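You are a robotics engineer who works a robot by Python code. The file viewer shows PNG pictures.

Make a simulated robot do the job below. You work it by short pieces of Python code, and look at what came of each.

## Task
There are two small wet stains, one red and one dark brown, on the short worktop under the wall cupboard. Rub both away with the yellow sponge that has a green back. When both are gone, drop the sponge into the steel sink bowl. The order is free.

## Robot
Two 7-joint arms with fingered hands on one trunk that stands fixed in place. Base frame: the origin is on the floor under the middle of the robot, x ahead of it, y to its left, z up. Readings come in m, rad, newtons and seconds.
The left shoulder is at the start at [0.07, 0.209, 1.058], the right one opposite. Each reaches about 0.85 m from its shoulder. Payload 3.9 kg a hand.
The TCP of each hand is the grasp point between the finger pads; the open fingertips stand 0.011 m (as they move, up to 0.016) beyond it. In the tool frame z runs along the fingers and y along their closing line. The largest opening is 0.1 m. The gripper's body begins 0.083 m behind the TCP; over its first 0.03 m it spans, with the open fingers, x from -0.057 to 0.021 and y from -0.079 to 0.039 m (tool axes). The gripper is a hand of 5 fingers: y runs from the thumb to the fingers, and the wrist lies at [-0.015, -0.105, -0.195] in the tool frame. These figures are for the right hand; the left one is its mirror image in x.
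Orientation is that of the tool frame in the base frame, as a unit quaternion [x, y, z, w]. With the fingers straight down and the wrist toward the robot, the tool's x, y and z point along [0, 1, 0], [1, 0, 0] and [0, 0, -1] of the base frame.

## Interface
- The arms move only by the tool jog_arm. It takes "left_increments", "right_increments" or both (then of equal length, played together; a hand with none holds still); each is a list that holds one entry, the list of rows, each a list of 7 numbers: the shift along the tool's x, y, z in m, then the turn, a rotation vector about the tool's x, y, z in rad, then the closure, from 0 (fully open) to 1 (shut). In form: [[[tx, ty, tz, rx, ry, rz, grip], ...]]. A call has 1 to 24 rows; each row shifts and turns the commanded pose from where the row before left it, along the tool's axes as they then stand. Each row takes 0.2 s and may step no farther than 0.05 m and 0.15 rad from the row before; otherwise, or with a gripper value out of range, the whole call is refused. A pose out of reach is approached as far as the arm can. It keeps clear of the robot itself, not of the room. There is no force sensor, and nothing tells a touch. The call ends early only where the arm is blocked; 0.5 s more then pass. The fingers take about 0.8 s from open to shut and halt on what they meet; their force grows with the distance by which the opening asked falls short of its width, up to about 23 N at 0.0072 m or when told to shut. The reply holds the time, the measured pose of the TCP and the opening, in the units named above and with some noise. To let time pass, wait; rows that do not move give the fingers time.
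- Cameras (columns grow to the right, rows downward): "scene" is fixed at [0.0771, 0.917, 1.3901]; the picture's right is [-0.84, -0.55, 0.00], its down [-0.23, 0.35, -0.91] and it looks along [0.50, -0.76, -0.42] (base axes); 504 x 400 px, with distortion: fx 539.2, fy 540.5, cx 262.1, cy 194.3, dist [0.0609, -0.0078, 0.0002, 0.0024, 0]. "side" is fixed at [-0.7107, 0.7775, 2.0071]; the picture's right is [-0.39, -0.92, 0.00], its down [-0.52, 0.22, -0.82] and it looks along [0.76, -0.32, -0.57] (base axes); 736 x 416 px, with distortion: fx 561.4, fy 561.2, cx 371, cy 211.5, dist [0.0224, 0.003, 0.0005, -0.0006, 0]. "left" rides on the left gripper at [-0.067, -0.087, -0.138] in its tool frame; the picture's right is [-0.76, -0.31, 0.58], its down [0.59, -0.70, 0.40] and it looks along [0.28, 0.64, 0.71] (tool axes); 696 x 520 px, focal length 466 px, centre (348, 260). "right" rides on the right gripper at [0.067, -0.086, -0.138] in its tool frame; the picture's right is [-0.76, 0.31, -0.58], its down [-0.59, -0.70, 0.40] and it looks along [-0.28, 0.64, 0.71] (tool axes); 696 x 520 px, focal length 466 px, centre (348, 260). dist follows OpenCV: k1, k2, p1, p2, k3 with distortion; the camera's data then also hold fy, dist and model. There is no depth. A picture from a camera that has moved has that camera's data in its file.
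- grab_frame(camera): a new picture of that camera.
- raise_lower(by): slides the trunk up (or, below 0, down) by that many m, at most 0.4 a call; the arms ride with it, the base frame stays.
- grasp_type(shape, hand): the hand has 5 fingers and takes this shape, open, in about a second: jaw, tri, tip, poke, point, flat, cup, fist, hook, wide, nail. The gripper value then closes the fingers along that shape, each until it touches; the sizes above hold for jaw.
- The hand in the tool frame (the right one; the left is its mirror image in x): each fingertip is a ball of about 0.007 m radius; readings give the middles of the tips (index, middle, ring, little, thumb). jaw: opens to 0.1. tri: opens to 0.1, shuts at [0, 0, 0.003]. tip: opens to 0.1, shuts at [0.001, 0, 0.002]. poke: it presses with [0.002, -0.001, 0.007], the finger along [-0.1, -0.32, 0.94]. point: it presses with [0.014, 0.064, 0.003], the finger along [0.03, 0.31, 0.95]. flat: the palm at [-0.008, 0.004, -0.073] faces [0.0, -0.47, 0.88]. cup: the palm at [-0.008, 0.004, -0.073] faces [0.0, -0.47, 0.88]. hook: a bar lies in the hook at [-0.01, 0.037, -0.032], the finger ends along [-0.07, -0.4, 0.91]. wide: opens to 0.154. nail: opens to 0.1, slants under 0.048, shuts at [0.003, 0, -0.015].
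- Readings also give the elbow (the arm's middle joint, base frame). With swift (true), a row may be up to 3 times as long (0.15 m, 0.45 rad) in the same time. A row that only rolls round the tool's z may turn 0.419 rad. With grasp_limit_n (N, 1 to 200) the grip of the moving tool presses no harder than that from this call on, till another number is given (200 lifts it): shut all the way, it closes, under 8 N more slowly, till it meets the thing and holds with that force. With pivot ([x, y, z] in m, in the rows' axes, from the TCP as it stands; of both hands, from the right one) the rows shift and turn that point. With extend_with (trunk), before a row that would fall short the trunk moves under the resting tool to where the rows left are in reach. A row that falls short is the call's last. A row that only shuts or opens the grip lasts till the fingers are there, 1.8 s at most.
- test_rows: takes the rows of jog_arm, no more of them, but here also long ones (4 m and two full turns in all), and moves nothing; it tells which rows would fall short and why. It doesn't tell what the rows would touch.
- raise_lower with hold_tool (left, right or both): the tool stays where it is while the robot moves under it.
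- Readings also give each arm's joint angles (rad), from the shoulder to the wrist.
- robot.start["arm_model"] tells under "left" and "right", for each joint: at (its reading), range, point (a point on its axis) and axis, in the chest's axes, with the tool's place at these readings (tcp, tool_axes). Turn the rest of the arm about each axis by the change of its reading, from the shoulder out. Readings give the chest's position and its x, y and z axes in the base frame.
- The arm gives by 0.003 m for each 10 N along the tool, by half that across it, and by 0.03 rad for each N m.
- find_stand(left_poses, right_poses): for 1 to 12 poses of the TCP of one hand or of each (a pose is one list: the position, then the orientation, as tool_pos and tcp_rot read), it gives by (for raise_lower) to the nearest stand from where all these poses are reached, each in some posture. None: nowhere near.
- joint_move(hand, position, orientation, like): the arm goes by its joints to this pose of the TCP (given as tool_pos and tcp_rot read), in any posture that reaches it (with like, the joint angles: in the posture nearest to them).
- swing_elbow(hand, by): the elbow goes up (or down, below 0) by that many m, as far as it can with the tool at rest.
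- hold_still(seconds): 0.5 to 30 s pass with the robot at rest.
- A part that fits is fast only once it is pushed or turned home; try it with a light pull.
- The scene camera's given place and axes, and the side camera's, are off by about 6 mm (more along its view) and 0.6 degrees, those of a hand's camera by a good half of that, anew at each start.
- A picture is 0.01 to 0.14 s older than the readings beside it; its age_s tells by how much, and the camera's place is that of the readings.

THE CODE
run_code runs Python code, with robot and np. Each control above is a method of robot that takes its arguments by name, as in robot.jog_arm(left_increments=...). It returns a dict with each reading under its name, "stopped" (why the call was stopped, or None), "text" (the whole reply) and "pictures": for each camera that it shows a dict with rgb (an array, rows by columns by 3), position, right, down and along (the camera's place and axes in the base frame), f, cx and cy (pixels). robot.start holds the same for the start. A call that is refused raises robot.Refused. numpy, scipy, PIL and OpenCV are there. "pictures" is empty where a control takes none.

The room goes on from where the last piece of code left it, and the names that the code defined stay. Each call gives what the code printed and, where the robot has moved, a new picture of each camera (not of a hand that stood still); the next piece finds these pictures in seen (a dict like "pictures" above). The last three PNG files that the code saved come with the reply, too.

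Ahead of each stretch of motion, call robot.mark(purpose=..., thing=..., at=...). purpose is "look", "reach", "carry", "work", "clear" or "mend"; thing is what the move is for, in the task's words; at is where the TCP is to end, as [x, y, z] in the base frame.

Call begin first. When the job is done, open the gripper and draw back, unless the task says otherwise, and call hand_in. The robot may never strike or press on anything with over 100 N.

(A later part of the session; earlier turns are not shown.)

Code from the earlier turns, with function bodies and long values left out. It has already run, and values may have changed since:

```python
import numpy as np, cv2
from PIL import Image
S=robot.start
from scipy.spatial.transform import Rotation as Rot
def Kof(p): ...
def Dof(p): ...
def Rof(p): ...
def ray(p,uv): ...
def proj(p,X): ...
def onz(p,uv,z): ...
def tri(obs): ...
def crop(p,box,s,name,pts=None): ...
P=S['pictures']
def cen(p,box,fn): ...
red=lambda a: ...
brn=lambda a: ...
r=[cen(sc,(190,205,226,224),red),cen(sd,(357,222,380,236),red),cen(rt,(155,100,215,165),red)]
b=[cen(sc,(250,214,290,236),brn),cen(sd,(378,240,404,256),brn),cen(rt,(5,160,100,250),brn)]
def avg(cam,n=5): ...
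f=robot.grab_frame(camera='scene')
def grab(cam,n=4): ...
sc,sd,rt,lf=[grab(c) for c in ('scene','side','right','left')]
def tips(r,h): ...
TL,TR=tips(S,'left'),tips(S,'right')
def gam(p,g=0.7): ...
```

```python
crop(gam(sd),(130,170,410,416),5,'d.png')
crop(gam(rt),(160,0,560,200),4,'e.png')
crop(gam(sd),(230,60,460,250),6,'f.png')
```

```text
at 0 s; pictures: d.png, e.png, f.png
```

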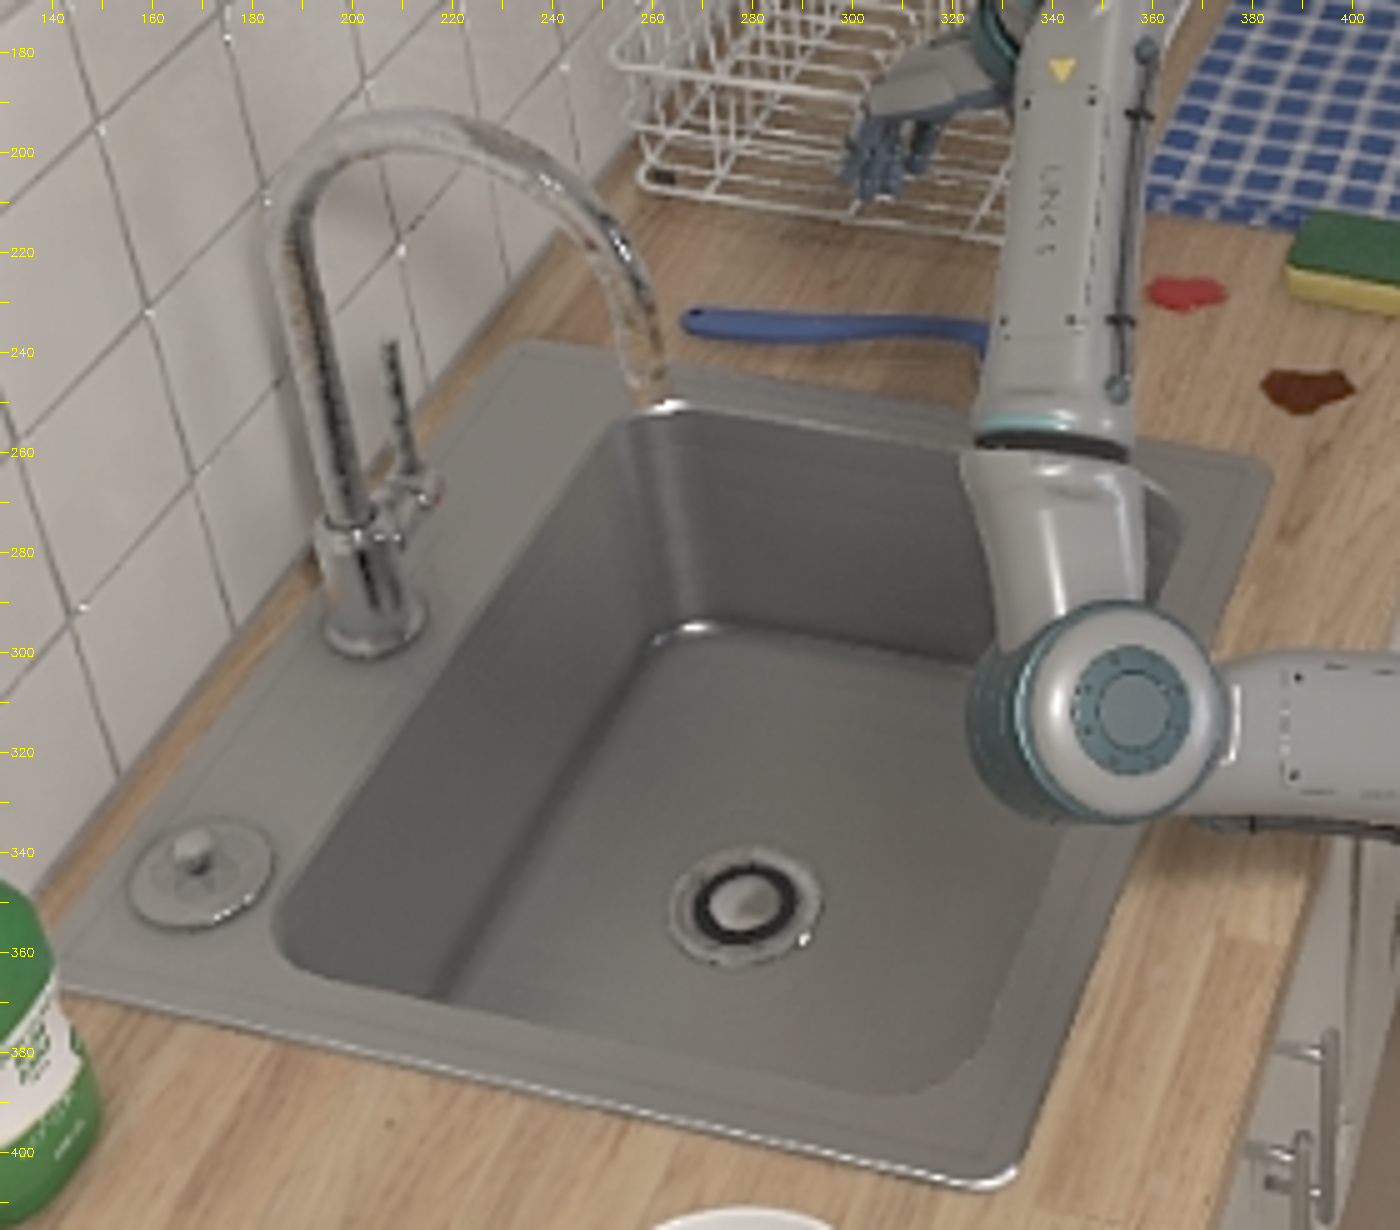

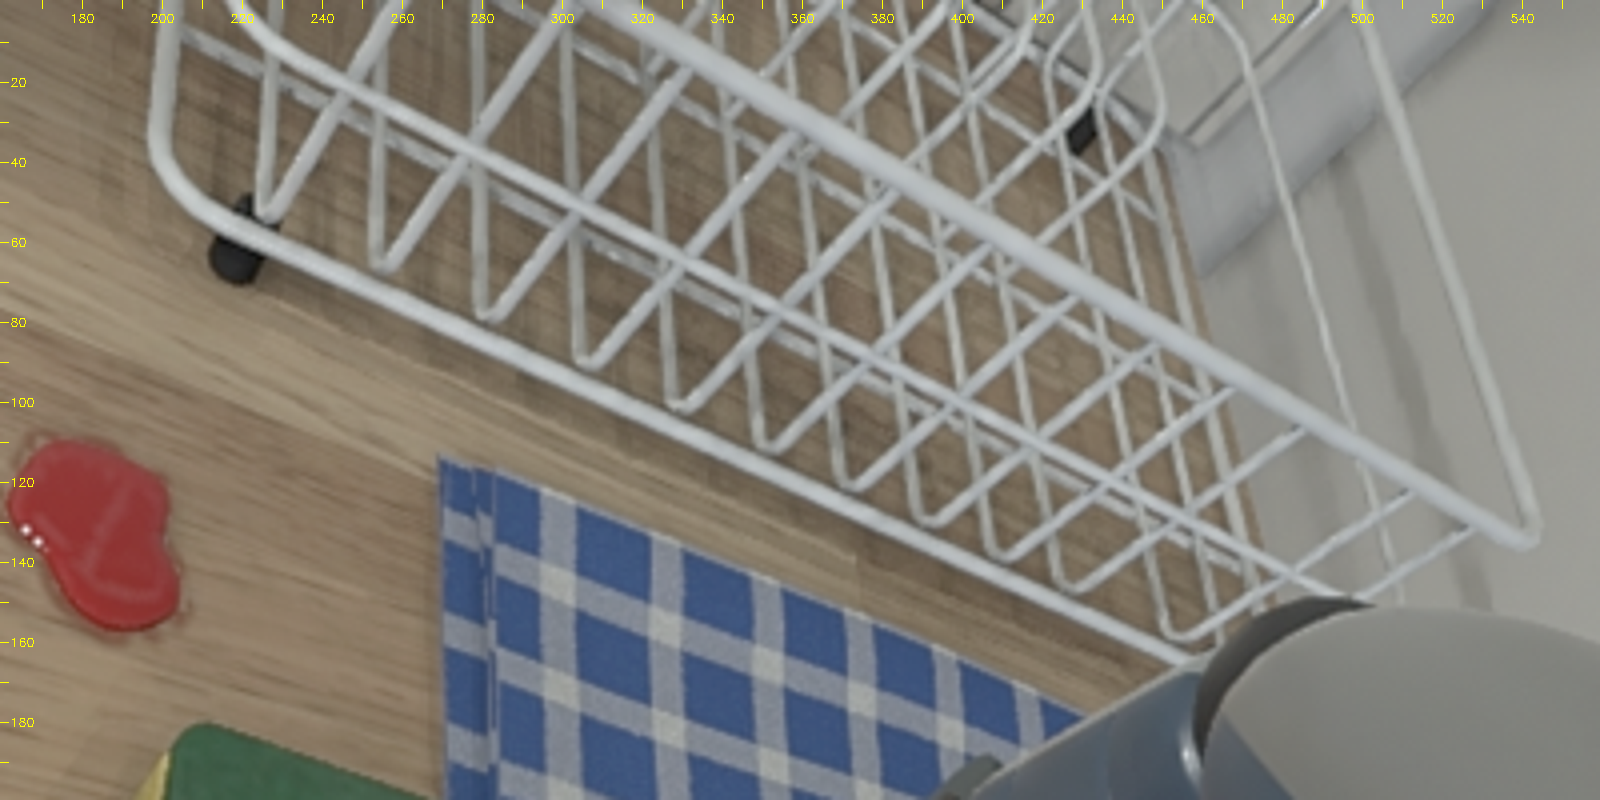

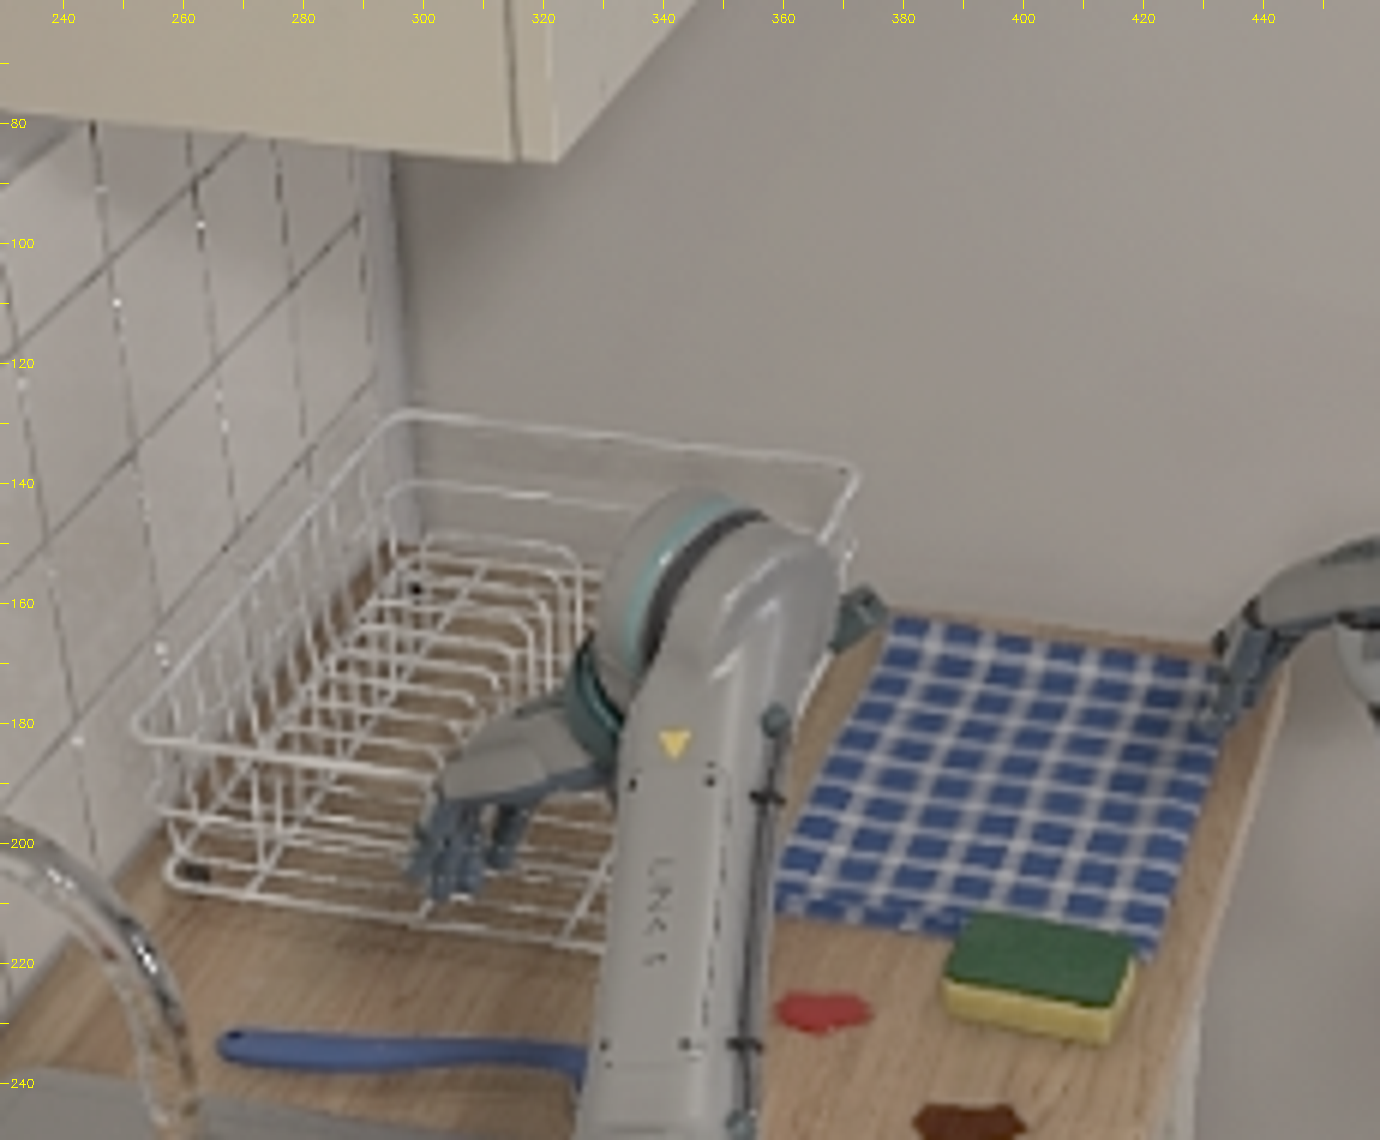

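```python
from scipy.optimize import least_squares
cams=dict(sc=sc,sd=sd,rt=rt,lf=lf)
def adj(p,d):
    q=dict(p); R=Rof(p); R2=Rot.from_rotvec(d[3:]).as_matrix()@R
    q['right'],q['down'],q['along']=R2; q['position']=np.array(p['position'])+R.T@d[:3]; return q
known=[('sc',TL[4],(289.7,133.3)),('sc',TL[2],(188,133.7)),('sc',TL[0],(198,124.7)),('sc',TR[4],(360,102.5)),('sc',TR[0],(300.2,99.7)),
('sd',TR[4],(463.5,193.3)),('sd',TL[0],(313,202.5)),('sd',TL[1],(307.3,206.7)),('sd',TL[2],(302.3,208)),('sd',TR[0],(431.3,180.5)),
('rt',TR[0],(363.8,240.3)),('rt',TR[1],(388,264.7)),('rt',TR[2],(420.3,282.2)),
('lf',TL[0],(326,240.7)),('lf',TL[1],(301.5,265.2)),('lf',TL[2],(269,282))]
pts={
'red':[('sc',r[0][0]),('sd',r[1][0]),('rt',r[2][0])],
'brown':[('sc',b[0][0]),('sd',b[1][0]),('rt',b[2][0])],
'tow1':[('sc',(166.8,201)),('rt',(269.2,113))],
'tow2':[('sd',(421.5,220)),('rt',(275,323))],
'farL':[('sc',(238.3,192.5)),('sd',(386.5,220.5)),('rt',(204,177))],
'nearL':[('sc',(283,187)),('sd',(414.5,226)),('rt',(188,286))],
'nearR':[('sc',(274,175.3)),('sd',(418.5,215)),('rt',(271,304))],
'farR':[('sc',(230.3,180.5)),('sd',(391.5,211)),('rt',(277,202))],
'hole':[('sc',(39.7,268.5)),('lf',(420.3,155.7)),('sd',(268.7,232.3))],
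'drain':[('sd',(278.5,350.3)),('lf',(445.5,471.5))],
'foot':[('sc',(153.3,215.5)),('rt',(218.5,64.5)),('lf',(662,75))],
'footB':[('sd',(262.5,205.5)),('lf',(433,60))],
'footC':[('sc',(4.5,167)),('rt',(428.5,35)),('sd',(299,158))],
'rackTR':[('sc',(131,103)),('rt',(541.5,134.5)),('sd',(371.5,137.5))],
'brushH':[('sc',(177.5,237)),('lf',(601,193))],
'spout':[('sc',(135.3,243)),('sd',(259.5,249.5))],
'sinkFR':[('sc',(284,246)),('sd',(382,261.5))],
'sinkBR':[('lf',(356,171.5)),('sd',(233,238.5))],
}
names=list(pts); X0=np.array([tri([(cams[c],uv) for c,uv in pts[n]])[0] for n in names])
ck=list(cams); sig=dict(sc=[.004,.004,.008]+[np.radians(.4)]*3,sd=[.004,.004,.008]+[np.radians(.4)]*3,rt=[.0022,.0022,.004]+[np.radians(.25)]*3,lf=[.0022,.0022,.004]+[np.radians(.25)]*3)
def res(x):
    C={c:adj(cams[c],x[6*i:6*i+6]) for i,c in enumerate(ck)}
    X=x[24:-1].reshape(-1,3); zt=x[-1]; o=[]
    for i,c in enumerate(ck): o+=list(x[6*i:6*i+6]/sig[c])
    for c,Xk,uv in known: o+=list((proj(C[c],Xk)[0]-uv)/(3 if c in('rt','lf') else 1.0))
    for n,Xi in zip(names,X):
        for c,uv in pts[n]: o+=list((proj(C[c],Xi)[0]-uv)/(1.5 if c in('rt','lf') else .7))
    for n,dz in (('red',.0005),('brown',.0003),('tow1',.001),('tow2',.002),('sinkFR',.002),('sinkBR',.002)): o.append((X[names.index(n)][2]-zt-dz)/.001)
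    return np.array(o)
sol=least_squares(res,np.r_[np.zeros(24),X0.ravel(),.913],loss='soft_l1')
x=sol.x; print('zt',x[-1],'rms',np.sqrt(np.mean(sol.fun**2)), 'sd zt',np.sqrt(np.linalg.inv(sol.jac.T@sol.jac)[-1,-1]))
DC={c:x[6*i:6*i+6] for i,c in enumerate(ck)}
C={c:adj(cams[c],DC[c]) for c in ck}
for c in ck: print(c,DC[c][:3],np.degrees(DC[c][3:]))
XP=dict(zip(names,x[24:-1].reshape(-1,3)))
ZT=x[-1]
# counter edge from right cam
e1,e2=onz(C['rt'],(5,323.3),ZT),onz(C['rt'],(150,339),ZT); print(e1,e2,np.degrees(np.arctan2(*(e1-e2)[[1,0]])))
e1,e2=onz(C['lf'],(360,170),ZT),onz(C['lf'],(695,283),ZT); print(e1,e2,np.degrees(np.arctan2(*(e1-e2)[[1,0]])))
A=np.radians(49.5); U=np.array([np.cos(A),np.sin(A),0]); V=np.array([-np.sin(A),np.cos(A),0])
def uvz(X): return np.array([X@U,X@V,X[2]])
def xyz(u,v,z): return u*U+v*V+np.array([0,0,z])
for n in names: print(n,XP[n],uvz(XP[n]))
```

```text
zt 0.9095730730990546 rms 0.4124427300566422 sd zt 0.0017871510054287404
sc [ 0.0017  0.0061 -0.0001] [-0.0069 -0.1938 -0.198 ]
sd [-0.0002 -0.0009  0.0006] [ 0.0774 -0.0059 -0.0841]
rt [ 0.0029 -0.0008  0.0034] [ 0.0318 -0.0326  0.0677]
lf [-0.0005  0.0011 -0.0025] [-0.0264  0.1612  0.0206]
[0.4753 0.1107 0.9096] [0.5412 0.0587 0.9096] 141.73026232576422
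[0.784  0.6077 0.9096] [0.54   0.2928 0.9096] 52.2297022706598
red [0.6645 0.2036 0.91  ] [ 0.5864 -0.3731  0.91  ]
brown [0.5396 0.1736 0.9097] [ 0.4825 -0.2975  0.9097]
tow1 [0.7698 0.202  0.9108] [ 0.6536 -0.4542  0.9108]
tow2 [0.632  0.0177 0.9116] [ 0.4239 -0.469   0.9116]
farL [0.6326 0.1454 0.9429] [ 0.5214 -0.3866  0.9429]
nearL [0.5716 0.0747 0.9417] [ 0.428  -0.3862  0.9417]
nearR [0.6204 0.0327 0.941 ] [ 0.4279 -0.4505  0.941 ]
farR [0.6825 0.1039 0.9409] [ 0.5223 -0.4515  0.9409]
hole [0.7512 0.5086 0.9253] [ 0.8746 -0.2409  0.9253]
drain [0.4221 0.5833 0.7427] [0.7177 0.0579 0.7427]
foot [0.7462 0.2656 0.9122] [ 0.6865 -0.3949  0.9122]
footB [0.9091 0.4873 0.9215] [ 0.961  -0.3748  0.9215]
footC [1.1995 0.2703 0.9129] [ 0.9845 -0.7366  0.9129]
rackTR [1.032  0.0246 1.0316] [ 0.6889 -0.7687  1.0316]
brushH [0.6223 0.3364 0.9381] [ 0.6599 -0.2548  0.9381]
spout [0.436  0.5948 1.1117] [0.7354 0.0547 1.1117]
sinkFR [0.4801 0.2274 0.9119] [ 0.4847 -0.2174  0.9119]
sinkBR [0.7831 0.6157 0.9112] [ 0.9768 -0.1956  0.9112]
at 0 s; pictures: none, as the robot has not moved
```

```python
A=np.radians(51.9); U=np.array([np.cos(A),np.sin(A),0]); V=np.array([-np.sin(A),np.cos(A),0])
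for n in names: print(n,XP[n],uvz(XP[n]))
def topmap(p,z,ur=(.36,.76),vr=(-.55,-.15),res=.0005):
    us=np.arange(ur[1],ur[0],-res); vs=np.arange(vr[1],vr[0],-res)
    uu,vv=np.meshgrid(us,vs,indexing='ij')
    X=uu[...,None]*U+vv[...,None]*V+np.array([0,0,z])
    px=proj(p,X.reshape(-1,3)).reshape(uu.shape+(2,)).astype(np.float32)
    front=((X-p['position'])@Rof(p)[2])>0.02
    im=cv2.remap(p['rgb'],px[...,0],px[...,1],cv2.INTER_CUBIC); im[~front]=0
    im=im.copy()
    for u in np.arange(np.ceil(ur[0]/.02)*.02,ur[1],.02):
        y=int((ur[1]-u)/res); cv2.line(im,(0,y),(10,y),(255,255,0),1); cv2.putText(im,'%.2f'%u,(12,y+4),cv2.FONT_HERSHEY_SIMPLEX,.38,(255,255,0),1)
    for v in np.arange(np.ceil(vr[0]/.02)*.02,vr[1],.02):
        xx=int((vr[1]-v)/res); cv2.line(im,(xx,0),(xx,10),(255,255,0),1); cv2.putText(im,'%.2f'%v,(xx-18,22),cv2.FONT_HERSHEY_SIMPLEX,.33,(255,255,0),1)
    return im
Image.fromarray(np.hstack([topmap(gam(C['rt']),ZT),topmap(gam(C['sc']),ZT)])).save('a.png')
Image.fromarray(topmap(gam(C['sd']),ZT,(.3,1.1),(-.85,.35),.001)).save('b.png')
def outline(p,box,fn,z):
    a=p['rgb'].astype(float)[box[1]:box[3],box[0]:box[2]]
    m=cv2.morphologyEx(fn(a).astype(np.uint8),cv2.MORPH_CLOSE,np.ones((3,3)))
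    c=max(cv2.findContours(m,cv2.RETR_EXTERNAL,cv2.CHAIN_APPROX_NONE)[0],key=cv2.contourArea)[:,0,:]+np.array(box[:2])
    return np.array([uvz(onz(p,q,z)) for q in c.astype(float)])
grn=lambda a:(a[...,1]>1.25*a[...,0])&(a[...,1]>1.15*a[...,2])
for nm,box,fn,z in (('red',(155,100,215,165),red,ZT),('brown',(5,160,100,250),brn,ZT)):
    o=outline(C['rt'],box,fn,z); print(nm,o.min(0),o.max(0))
o=outline(C['rt'],(180,170,285,310),grn,.9405); print(cv2.minAreaRect((o[:,:2]*1000).astype(np.float32)))
# rack top near corner by scene ray at z of the top rail
print('rack top front corner',uvz(onz(C['sc'],(158.5,160),1.0316)), uvz(onz(C['rt'],(320,5),1.0316)))
```

```text
red [0.6645 0.2036 0.91  ] [ 0.5702 -0.3973  0.91  ]
brown [0.5396 0.1736 0.9097] [ 0.4696 -0.3175  0.9097]
tow1 [0.7698 0.202  0.9108] [ 0.634  -0.4811  0.9108]
tow2 [0.632  0.0177 0.9116] [ 0.4039 -0.4864  0.9116]
farL [0.6326 0.1454 0.9429] [ 0.5048 -0.4081  0.9429]
nearL [0.5716 0.0747 0.9417] [ 0.4114 -0.4037  0.9417]
nearR [0.6204 0.0327 0.941 ] [ 0.4086 -0.468   0.941 ]
farR [0.6825 0.1039 0.9409] [ 0.5029 -0.473   0.9409]
hole [0.7512 0.5086 0.9253] [ 0.8637 -0.2773  0.9253]
drain [0.4221 0.5833 0.7427] [0.7195 0.0278 0.7427]
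foot [0.7462 0.2656 0.9122] [ 0.6694 -0.4233  0.9122]
footB [0.9091 0.4873 0.9215] [ 0.9444 -0.4147  0.9215]
footC [1.1995 0.2703 0.9129] [ 0.9528 -0.7772  0.9129]
rackTR [1.032  0.0246 1.0316] [ 0.6562 -0.7969  1.0316]
brushH [0.6223 0.3364 0.9381] [ 0.6487 -0.2822  0.9381]
spout [0.436  0.5948 1.1117] [0.7371 0.0239 1.1117]
sinkFR [0.4801 0.2274 0.9119] [ 0.4752 -0.2375  0.9119]
sinkBR [0.7831 0.6157 0.9112] [ 0.9677 -0.2363  0.9112]
red [ 0.5448 -0.4168  0.9096] [ 0.5955 -0.378   0.9096]
brown [ 0.4394 -0.3425  0.9096] [ 0.4999 -0.2917  0.9096]
((456.4120178222656, -438.77056884765625), (65.64897155761719, 95.32637786865234), 87.04820251464844)
rack top front corner [ 0.6531 -0.4015  1.0316] [ 0.6521 -0.4683  1.0316]
at 0 s; pictures: a.png, b.png
```

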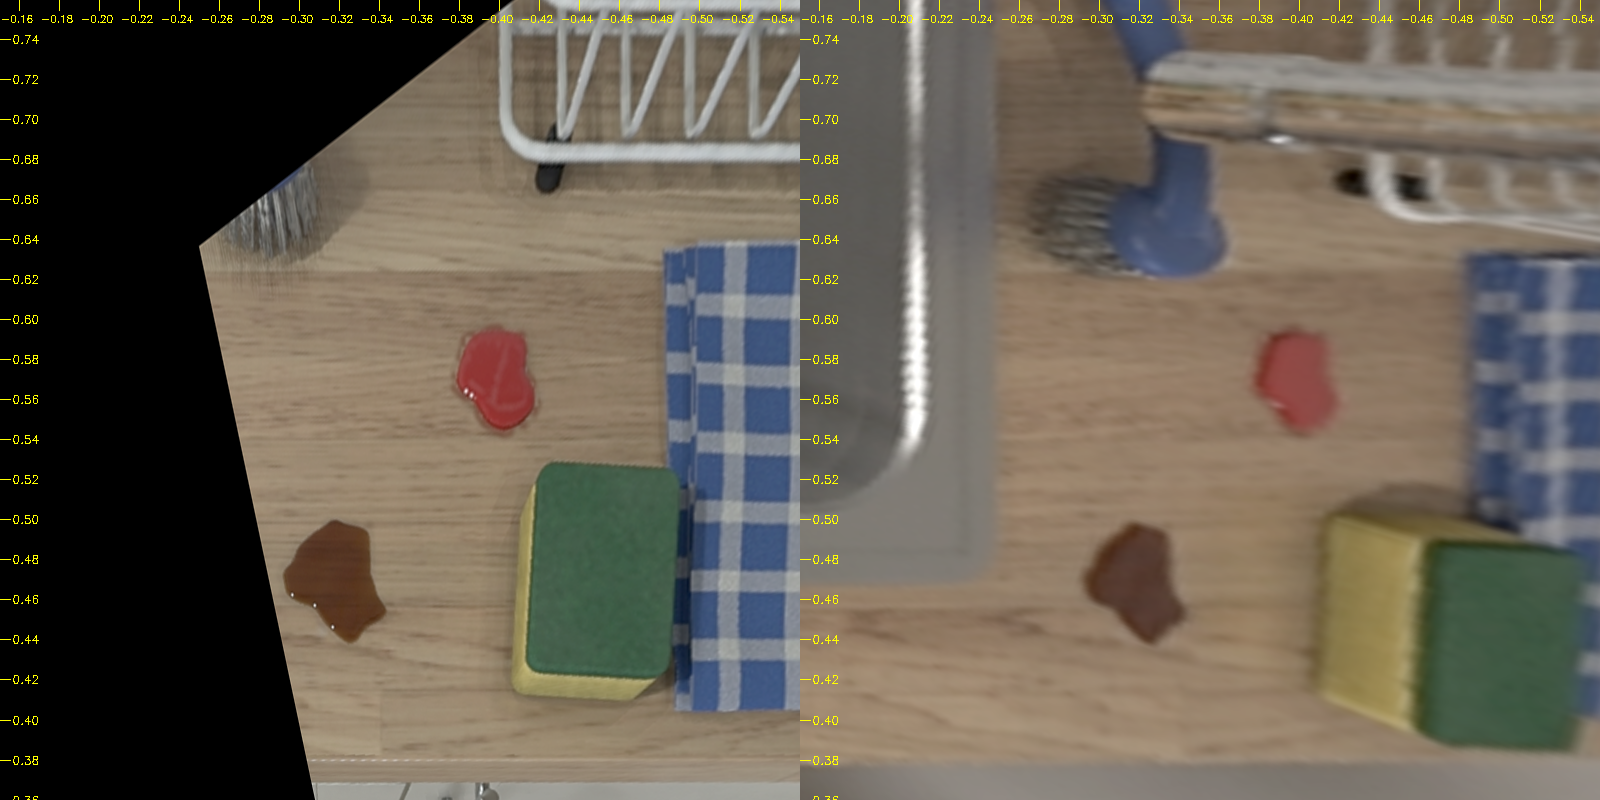

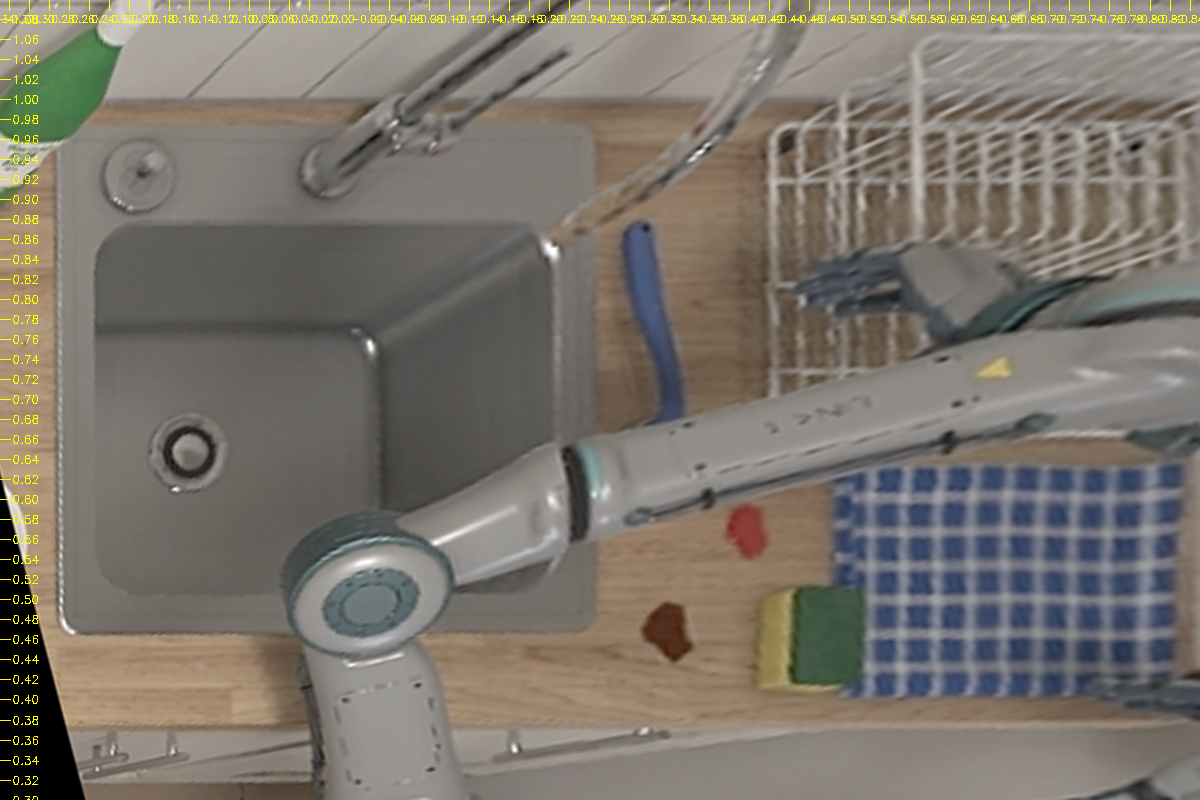

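```python
def Ryaw(deg):
    a=np.radians(deg); y=np.array([np.cos(a),np.sin(a),0]); z=np.array([0,0,-1.]); return np.column_stack([np.cross(y,z),y,z])
cmd=dict(p=np.array([0.4320,0.4148,1.1822]),R=Ryaw(24.7),g=0.0)
def rows_from(poses,c=None):
    c=c or cmd; p,R=c['p'].copy(),c['R'].copy(); out=[]
    for q,Q,g in poses:
        d=R.T@(q-p); w=Rot.from_matrix(R.T@Q).as_rotvec()
        out.append([float(v) for v in (*d,*w,g)]); p,R=q,Q
    return out
def ease(n):
    t=np.linspace(0,1,n+1)[1:]; return t*t*(3-2*t)
def bez(cp,t):
    cp=[np.array(c,float) for c in cp]
    while len(cp)>1: cp=[a*(1-t)+b*t for a,b in zip(cp[:-1],cp[1:])]
    return cp[0]
def show(r):
    print('stopped',r['stopped'],'t',r['time_s'])
    p=np.array(r['left_tool_pos']); R=Rot.from_quat(r['left_tcp_rot']).as_matrix()
    print('pos',p,'uvz',uvz(p),'err',p-cmd['p'],'rot err deg',np.degrees(Rot.from_matrix(cmd['R'].T@R).as_rotvec()))
    print('w',r['left_width'],'tips',np.array(r['left_fingertips']).round(4).tolist())
    print('q',r['left_joint angles'],'elbow',r['left_elbow'],'chest',r['chest position'],'right',r['right_tool_pos'])
def go(poses,**kw):
    global last
    rows=rows_from(poses); last=robot.jog_arm(left_increments=[rows],**kw)
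    cmd['p'],cmd['R'],cmd['g']=poses[-1][0].copy(),poses[-1][1].copy(),poses[-1][2]
    show(last); return last
SPC=xyz(.4565,-.4385,.9255); YAW=-41.0
RG=Ryaw(YAW)
G=SPC-0.007*RG[:,0]; G[2]=0.934
PRE=G+np.array([0,0,0.055])
print(G,uvz(G))
n=16
cp=[cmd['p'],xyz(.53,-.25,1.13),xyz(.46,-.43,1.06),PRE]
poses=[(bez(cp,t),Ryaw(24.7+(YAW-24.7)*min(1,s)),0.12*t) for t,s in zip(ease(n),ease(n)*1.0)]
rows=rows_from(poses); print(np.abs(np.array(rows)).max(0), max(np.linalg.norm(r[:3]) for r in rows))
t=robot.test_rows(left_increments=[rows]); print(t['text'])
ext=poses+[(G,RG,.12),(xyz(.565,-.397,.93),RG,1),(xyz(.465,-.317,.93),RG,1),(xyz(.53,-.25,1.0),Ryaw(-30),1),(xyz(.60,-.05,.98),Ryaw(0),1),(xyz(.60,-.05,.88),Ryaw(0),1)]
print(robot.test_rows(left_increments=[rows_from(ext)])['text'])
```

```text
[0.6222 0.0834 0.934 ] [ 0.4495 -0.4381  0.934 ]
[0.0404 0.0234 0.0186 0.     0.     0.1069 0.12  ] 0.047313285389584334
every row is in reach
left fingertips at the last pose, as now bent (base frame): [[0.66, 0.042, 0.989], [0.672, 0.054, 0.985], [0.684, 0.066, 0.989], [0.691, 0.08, 1.01], [0.579, 0.121, 0.986]]
every row is in reach
left fingertips at the last pose, as now bent (base frame): [[0.465, 0.435, 0.88], [0.467, 0.452, 0.876], [0.468, 0.469, 0.88], [0.464, 0.484, 0.901], [0.352, 0.441, 0.877]]
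at 0 s; pictures: scene, side
```

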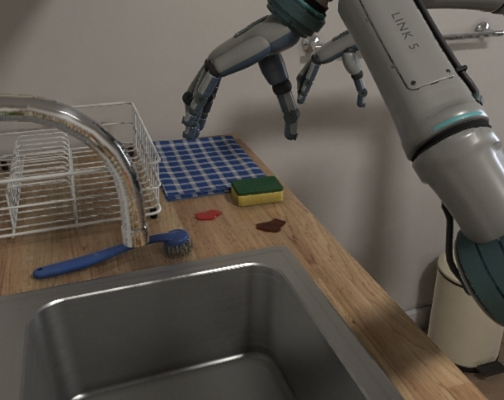

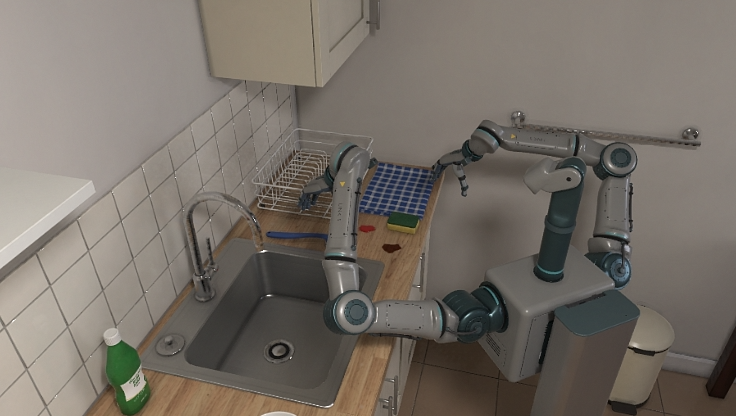

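```python
RR=Rot.from_quat(S['right_tcp_rot']).as_matrix(); pR=np.array(S['right_tool_pos'])
def handpts(mir):
    Q=[[.006,.056,0],[.01,.06,-.04],[.012,.035,-.08],[.012,0,-.1],[0,-.058,0],[.005,-.045,-.06],[0.005,-.04,-.11],[-.028,.058,0],[-.045,.035,-.08],[-.015,-.07,-.15],[-.015,-.105,-.195],[.067,-.087,-.138]]
    rad=[.009,.01,.012,.015,.009,.012,.018,.009,.012,.04,.055,.025]
    Q=np.array(Q); Q[:,0]*=mir; return Q,np.array(rad)
QR,rR=handpts(1); QR=pR+QR@RR.T; QL,rL=handpts(-1)
def clear(p,R):
    W=p+QL@R.T; D=np.linalg.norm(W[:,None]-QR[None],axis=2)-rL[:,None]-rR[None]; i=np.unravel_index(D.argmin(),D.shape); return round(D.min(),3),tuple(int(k) for k in i)
for p,R,g in poses+[(G,RG,0)]: print(uvz(p),clear(p,R))
```

```text
[ 0.5909 -0.0896  1.1804] (np.float64(0.248), (11, 11))
[ 0.5848 -0.1055  1.1754] (np.float64(0.234), (11, 11))
[ 0.5754 -0.1302  1.1673] (np.float64(0.213), (11, 11))
[ 0.5632 -0.1621  1.1565] (np.float64(0.186), (11, 11))
[ 0.5489 -0.1994  1.1432] (np.float64(0.157), (11, 11))
[ 0.5332 -0.2399  1.1278] (np.float64(0.127), (11, 11))
[ 0.5171 -0.281   1.1108] (np.float64(0.1), (11, 11))
[ 0.5016 -0.3203  1.0927] (np.float64(0.081), (11, 11))
[ 0.4874 -0.3554  1.074 ] (np.float64(0.073), (11, 11))
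[ 0.4752 -0.3847  1.0556] (np.float64(0.056), (11, 3))
[ 0.4656 -0.4071  1.038 ] (np.float64(0.044), (11, 2))
[ 0.4585 -0.4224  1.0221] (np.float64(0.04), (11, 2))
[ 0.4539 -0.4316  1.0086] (np.float64(0.043), (11, 1))
[ 0.4512 -0.4362  0.9981] (np.float64(0.043), (11, 1))
[ 0.4499 -0.4378  0.9914] (np.float64(0.044), (3, 0))
[ 0.4495 -0.4381  0.989 ] (np.float64(0.044), (3, 0))
[ 0.4495 -0.4381  0.934 ] (np.float64(0.055), (11, 0))
at 0 s; pictures: none, as the robot has not moved
```

```python
robot.mark(purpose="reach",thing="yellow sponge",at=G.tolist())
r1=go(poses)
```

```text
stopped None t 3.6
pos [0.6214 0.084  0.9886] uvz [ 0.4495 -0.4372  0.9886] err [-0.0008  0.0006 -0.0004] rot err deg [ 0.0567  0.1518 -0.0301]
w 0.0802 tips [[-0.0055, 0.05, 0.001], [0.0109, 0.0508, 0.0049], [0.027, 0.051, 0.0007], [0.043, 0.0498, -0.0177], [0.0, -0.0524, 0.0033]]
q [1.932, 0.716, 1.421, 1.492, -1.009, -1.22, 0.4] elbow [0.2949, 0.3754, 1.1419] chest [0.0, 0.0008, 1.0598] right [0.5182, 0.0006, 1.1086]
at 4 s; pictures: scene, left, side
```

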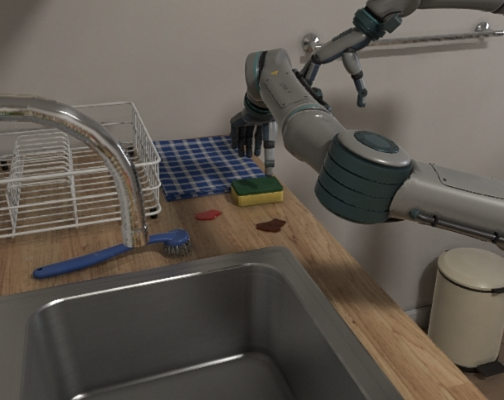

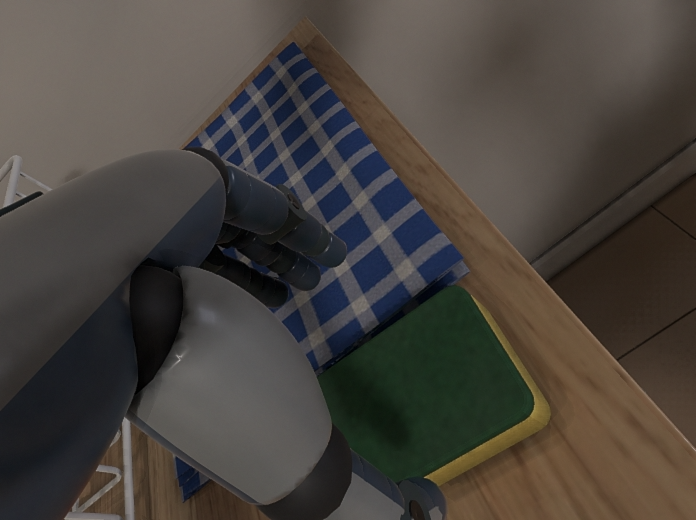

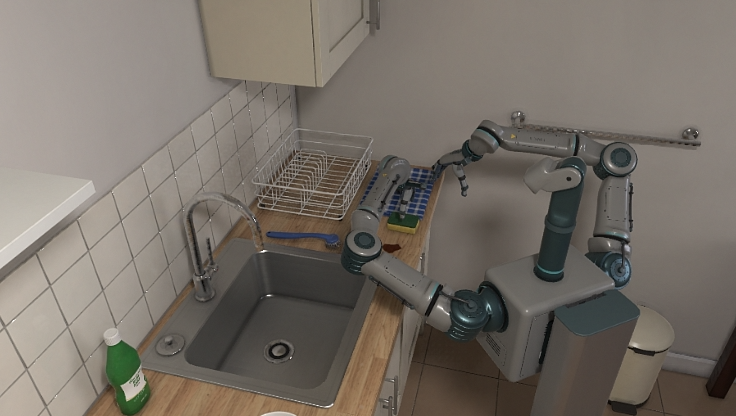

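```python
lf1=adj(grab('left'),DC['lf']); rt1=adj(grab('right'),DC['rt'])
T1=tips(r1,'left'); print([uvz(t) for t in T1])
def boxpts(c,R,L=.095,W=.065,z0=ZT,z1=.9405):
    o=[]
    for z in (z0,z1):
        for a,b_ in ((1,1),(1,-1),(-1,-1),(-1,1)):
            q=c+a*L/2*R[:,0]+b_*W/2*R[:,1]; q[2]=z; o.append(q)
    return np.array(o)
B=boxpts(SPC,RG)
crop(gam(lf1),(280,220,580,520),4,'a.png',np.vstack([proj(lf1,B),proj(lf1,T1),proj(lf1,XP['tow2'])]))
crop(gam(rt1),(0,0,480,400),3,'b.png',np.vstack([proj(rt1,B),proj(rt1,T1)]))
Image.fromarray(np.hstack([topmap(gam(lf1),.9405,(.36,.56),(-.55,-.35),.0003),topmap(gam(C['rt']),.9405,(.36,.56),(-.55,-.35),.0003)])).save('c.png')
```

```text
[array([ 0.4415, -0.4868,  0.9875]), array([ 0.4579, -0.4884,  0.9837]), array([ 0.4739, -0.4895,  0.9879]), array([ 0.4899, -0.4891,  1.0064]), array([ 0.4522, -0.3848,  0.9854])]
at 7 s; pictures: a.png, b.png, c.png
```

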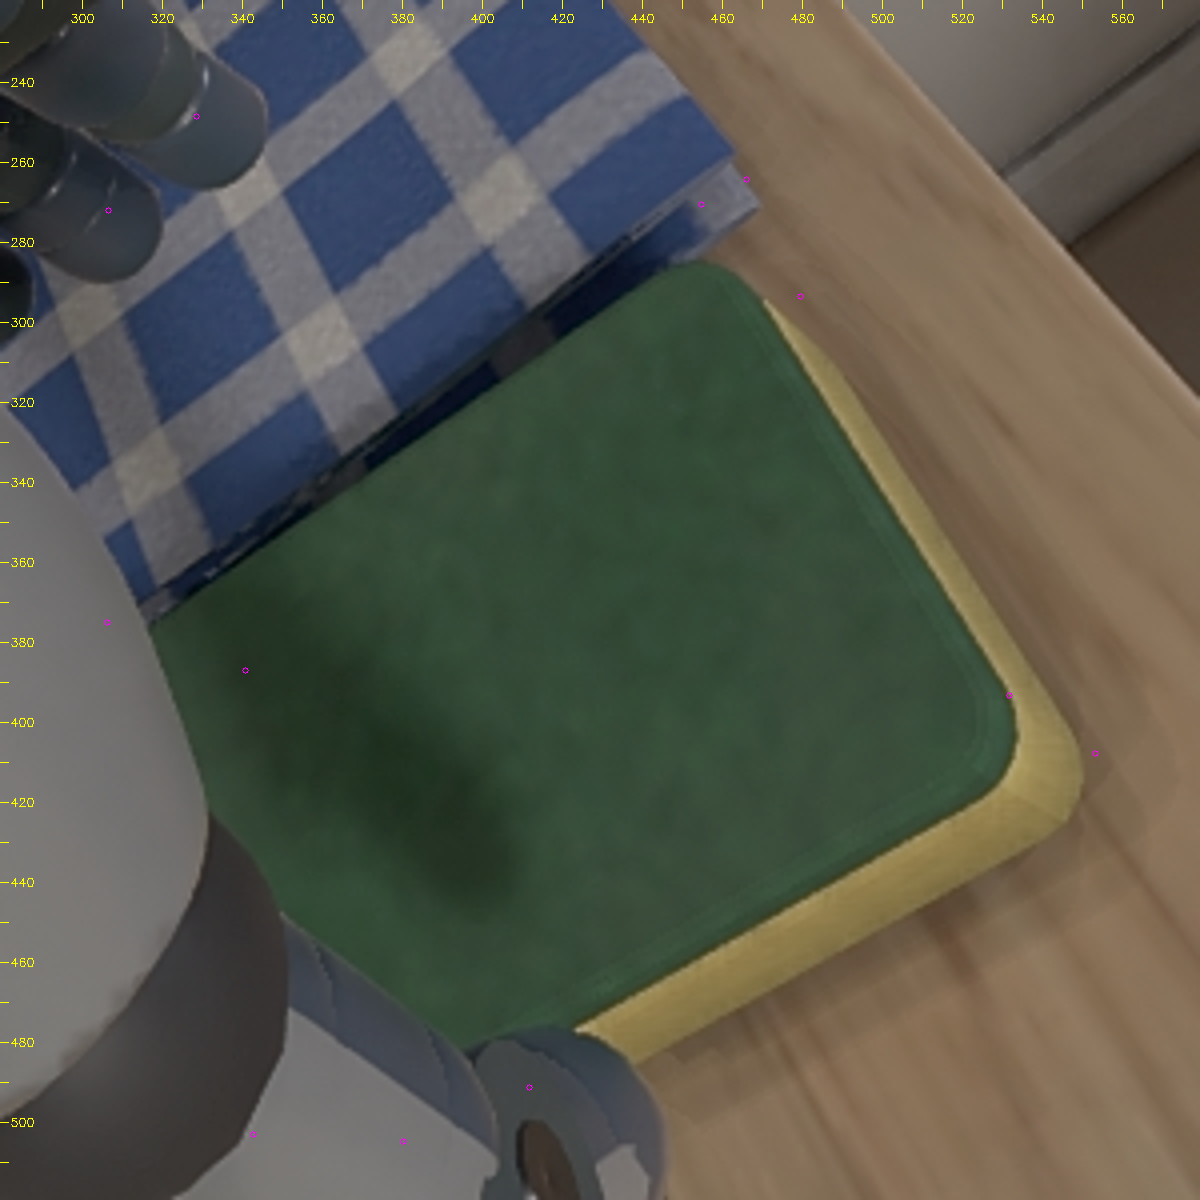

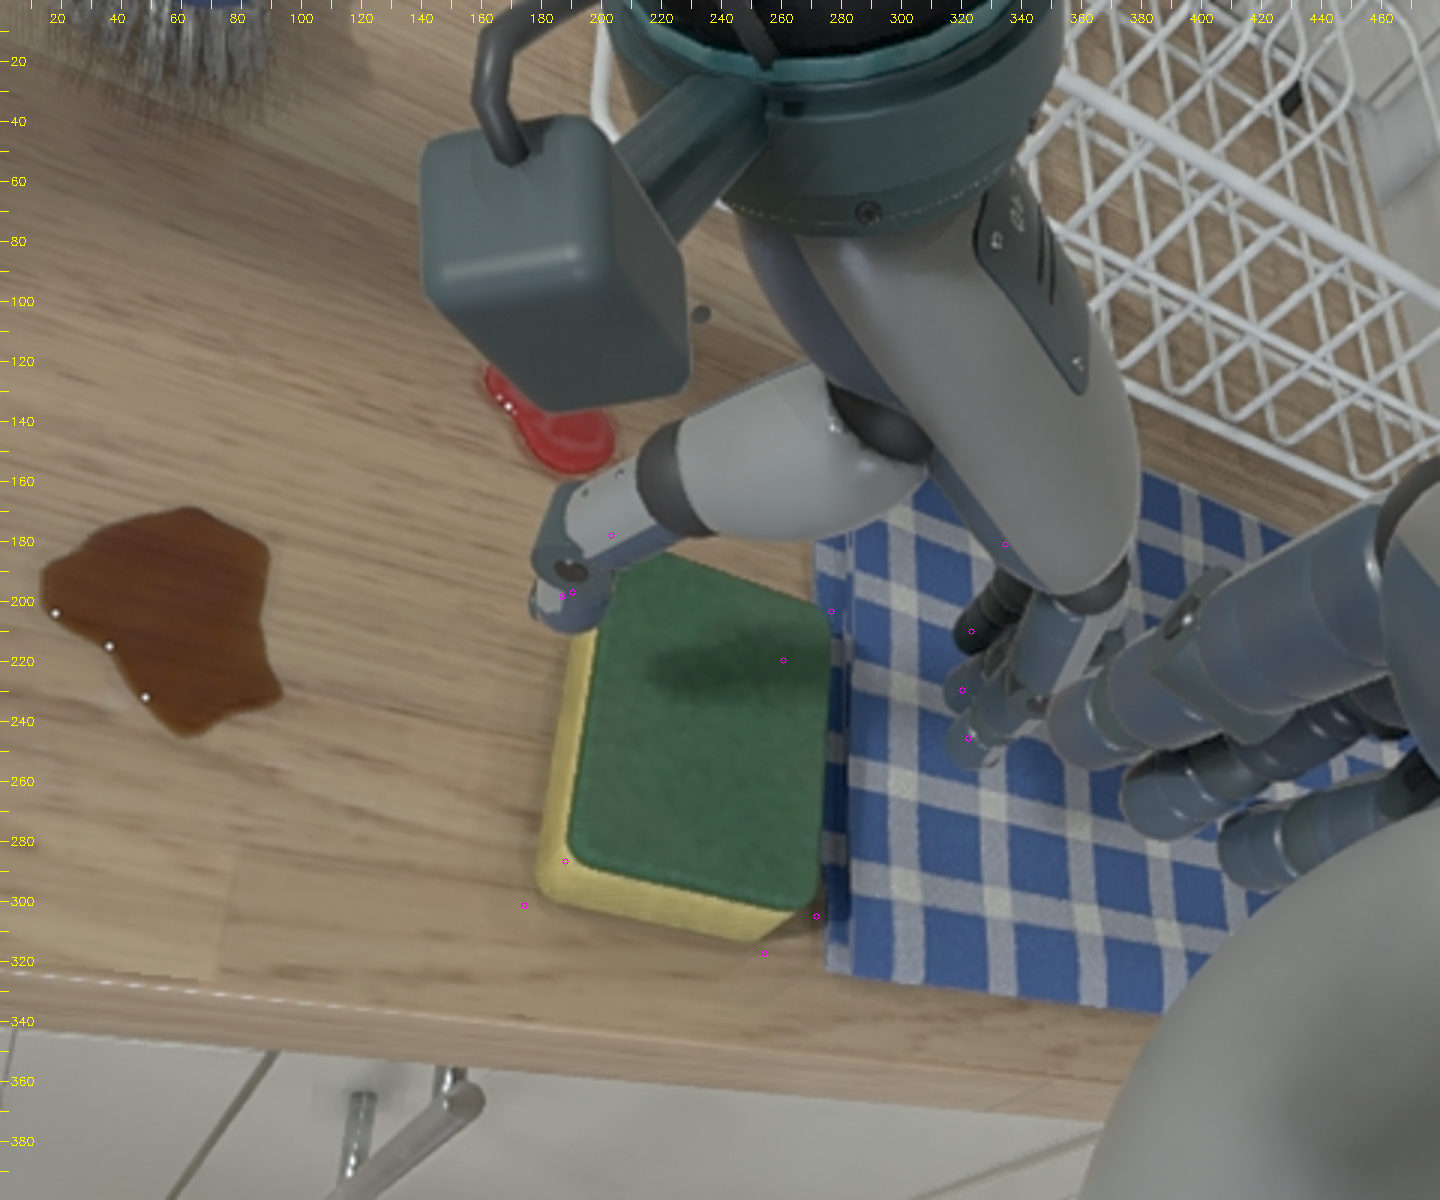

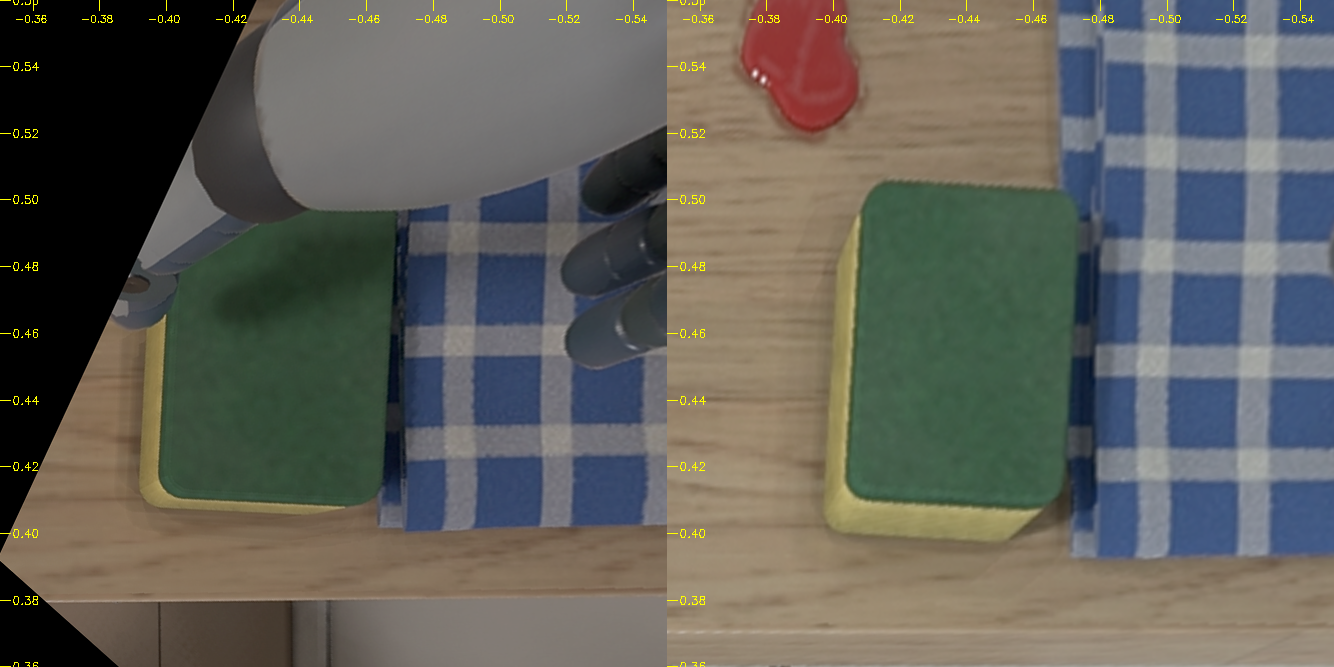

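```python
lf1r=grab('left'); rt1r=grab('right'); sc1=grab('scene')
crop(gam(sc1),(220,100,300,215),9,'a.png',proj(adj(sc1,DC['sc']),T1))
crop(gam(lf1r),(230,0,500,300),4,'b.png')
crop(gam(rt),(240,90,420,350),5,'c.png')
```

```text
at 11 s; pictures: a.png, b.png, c.png
```

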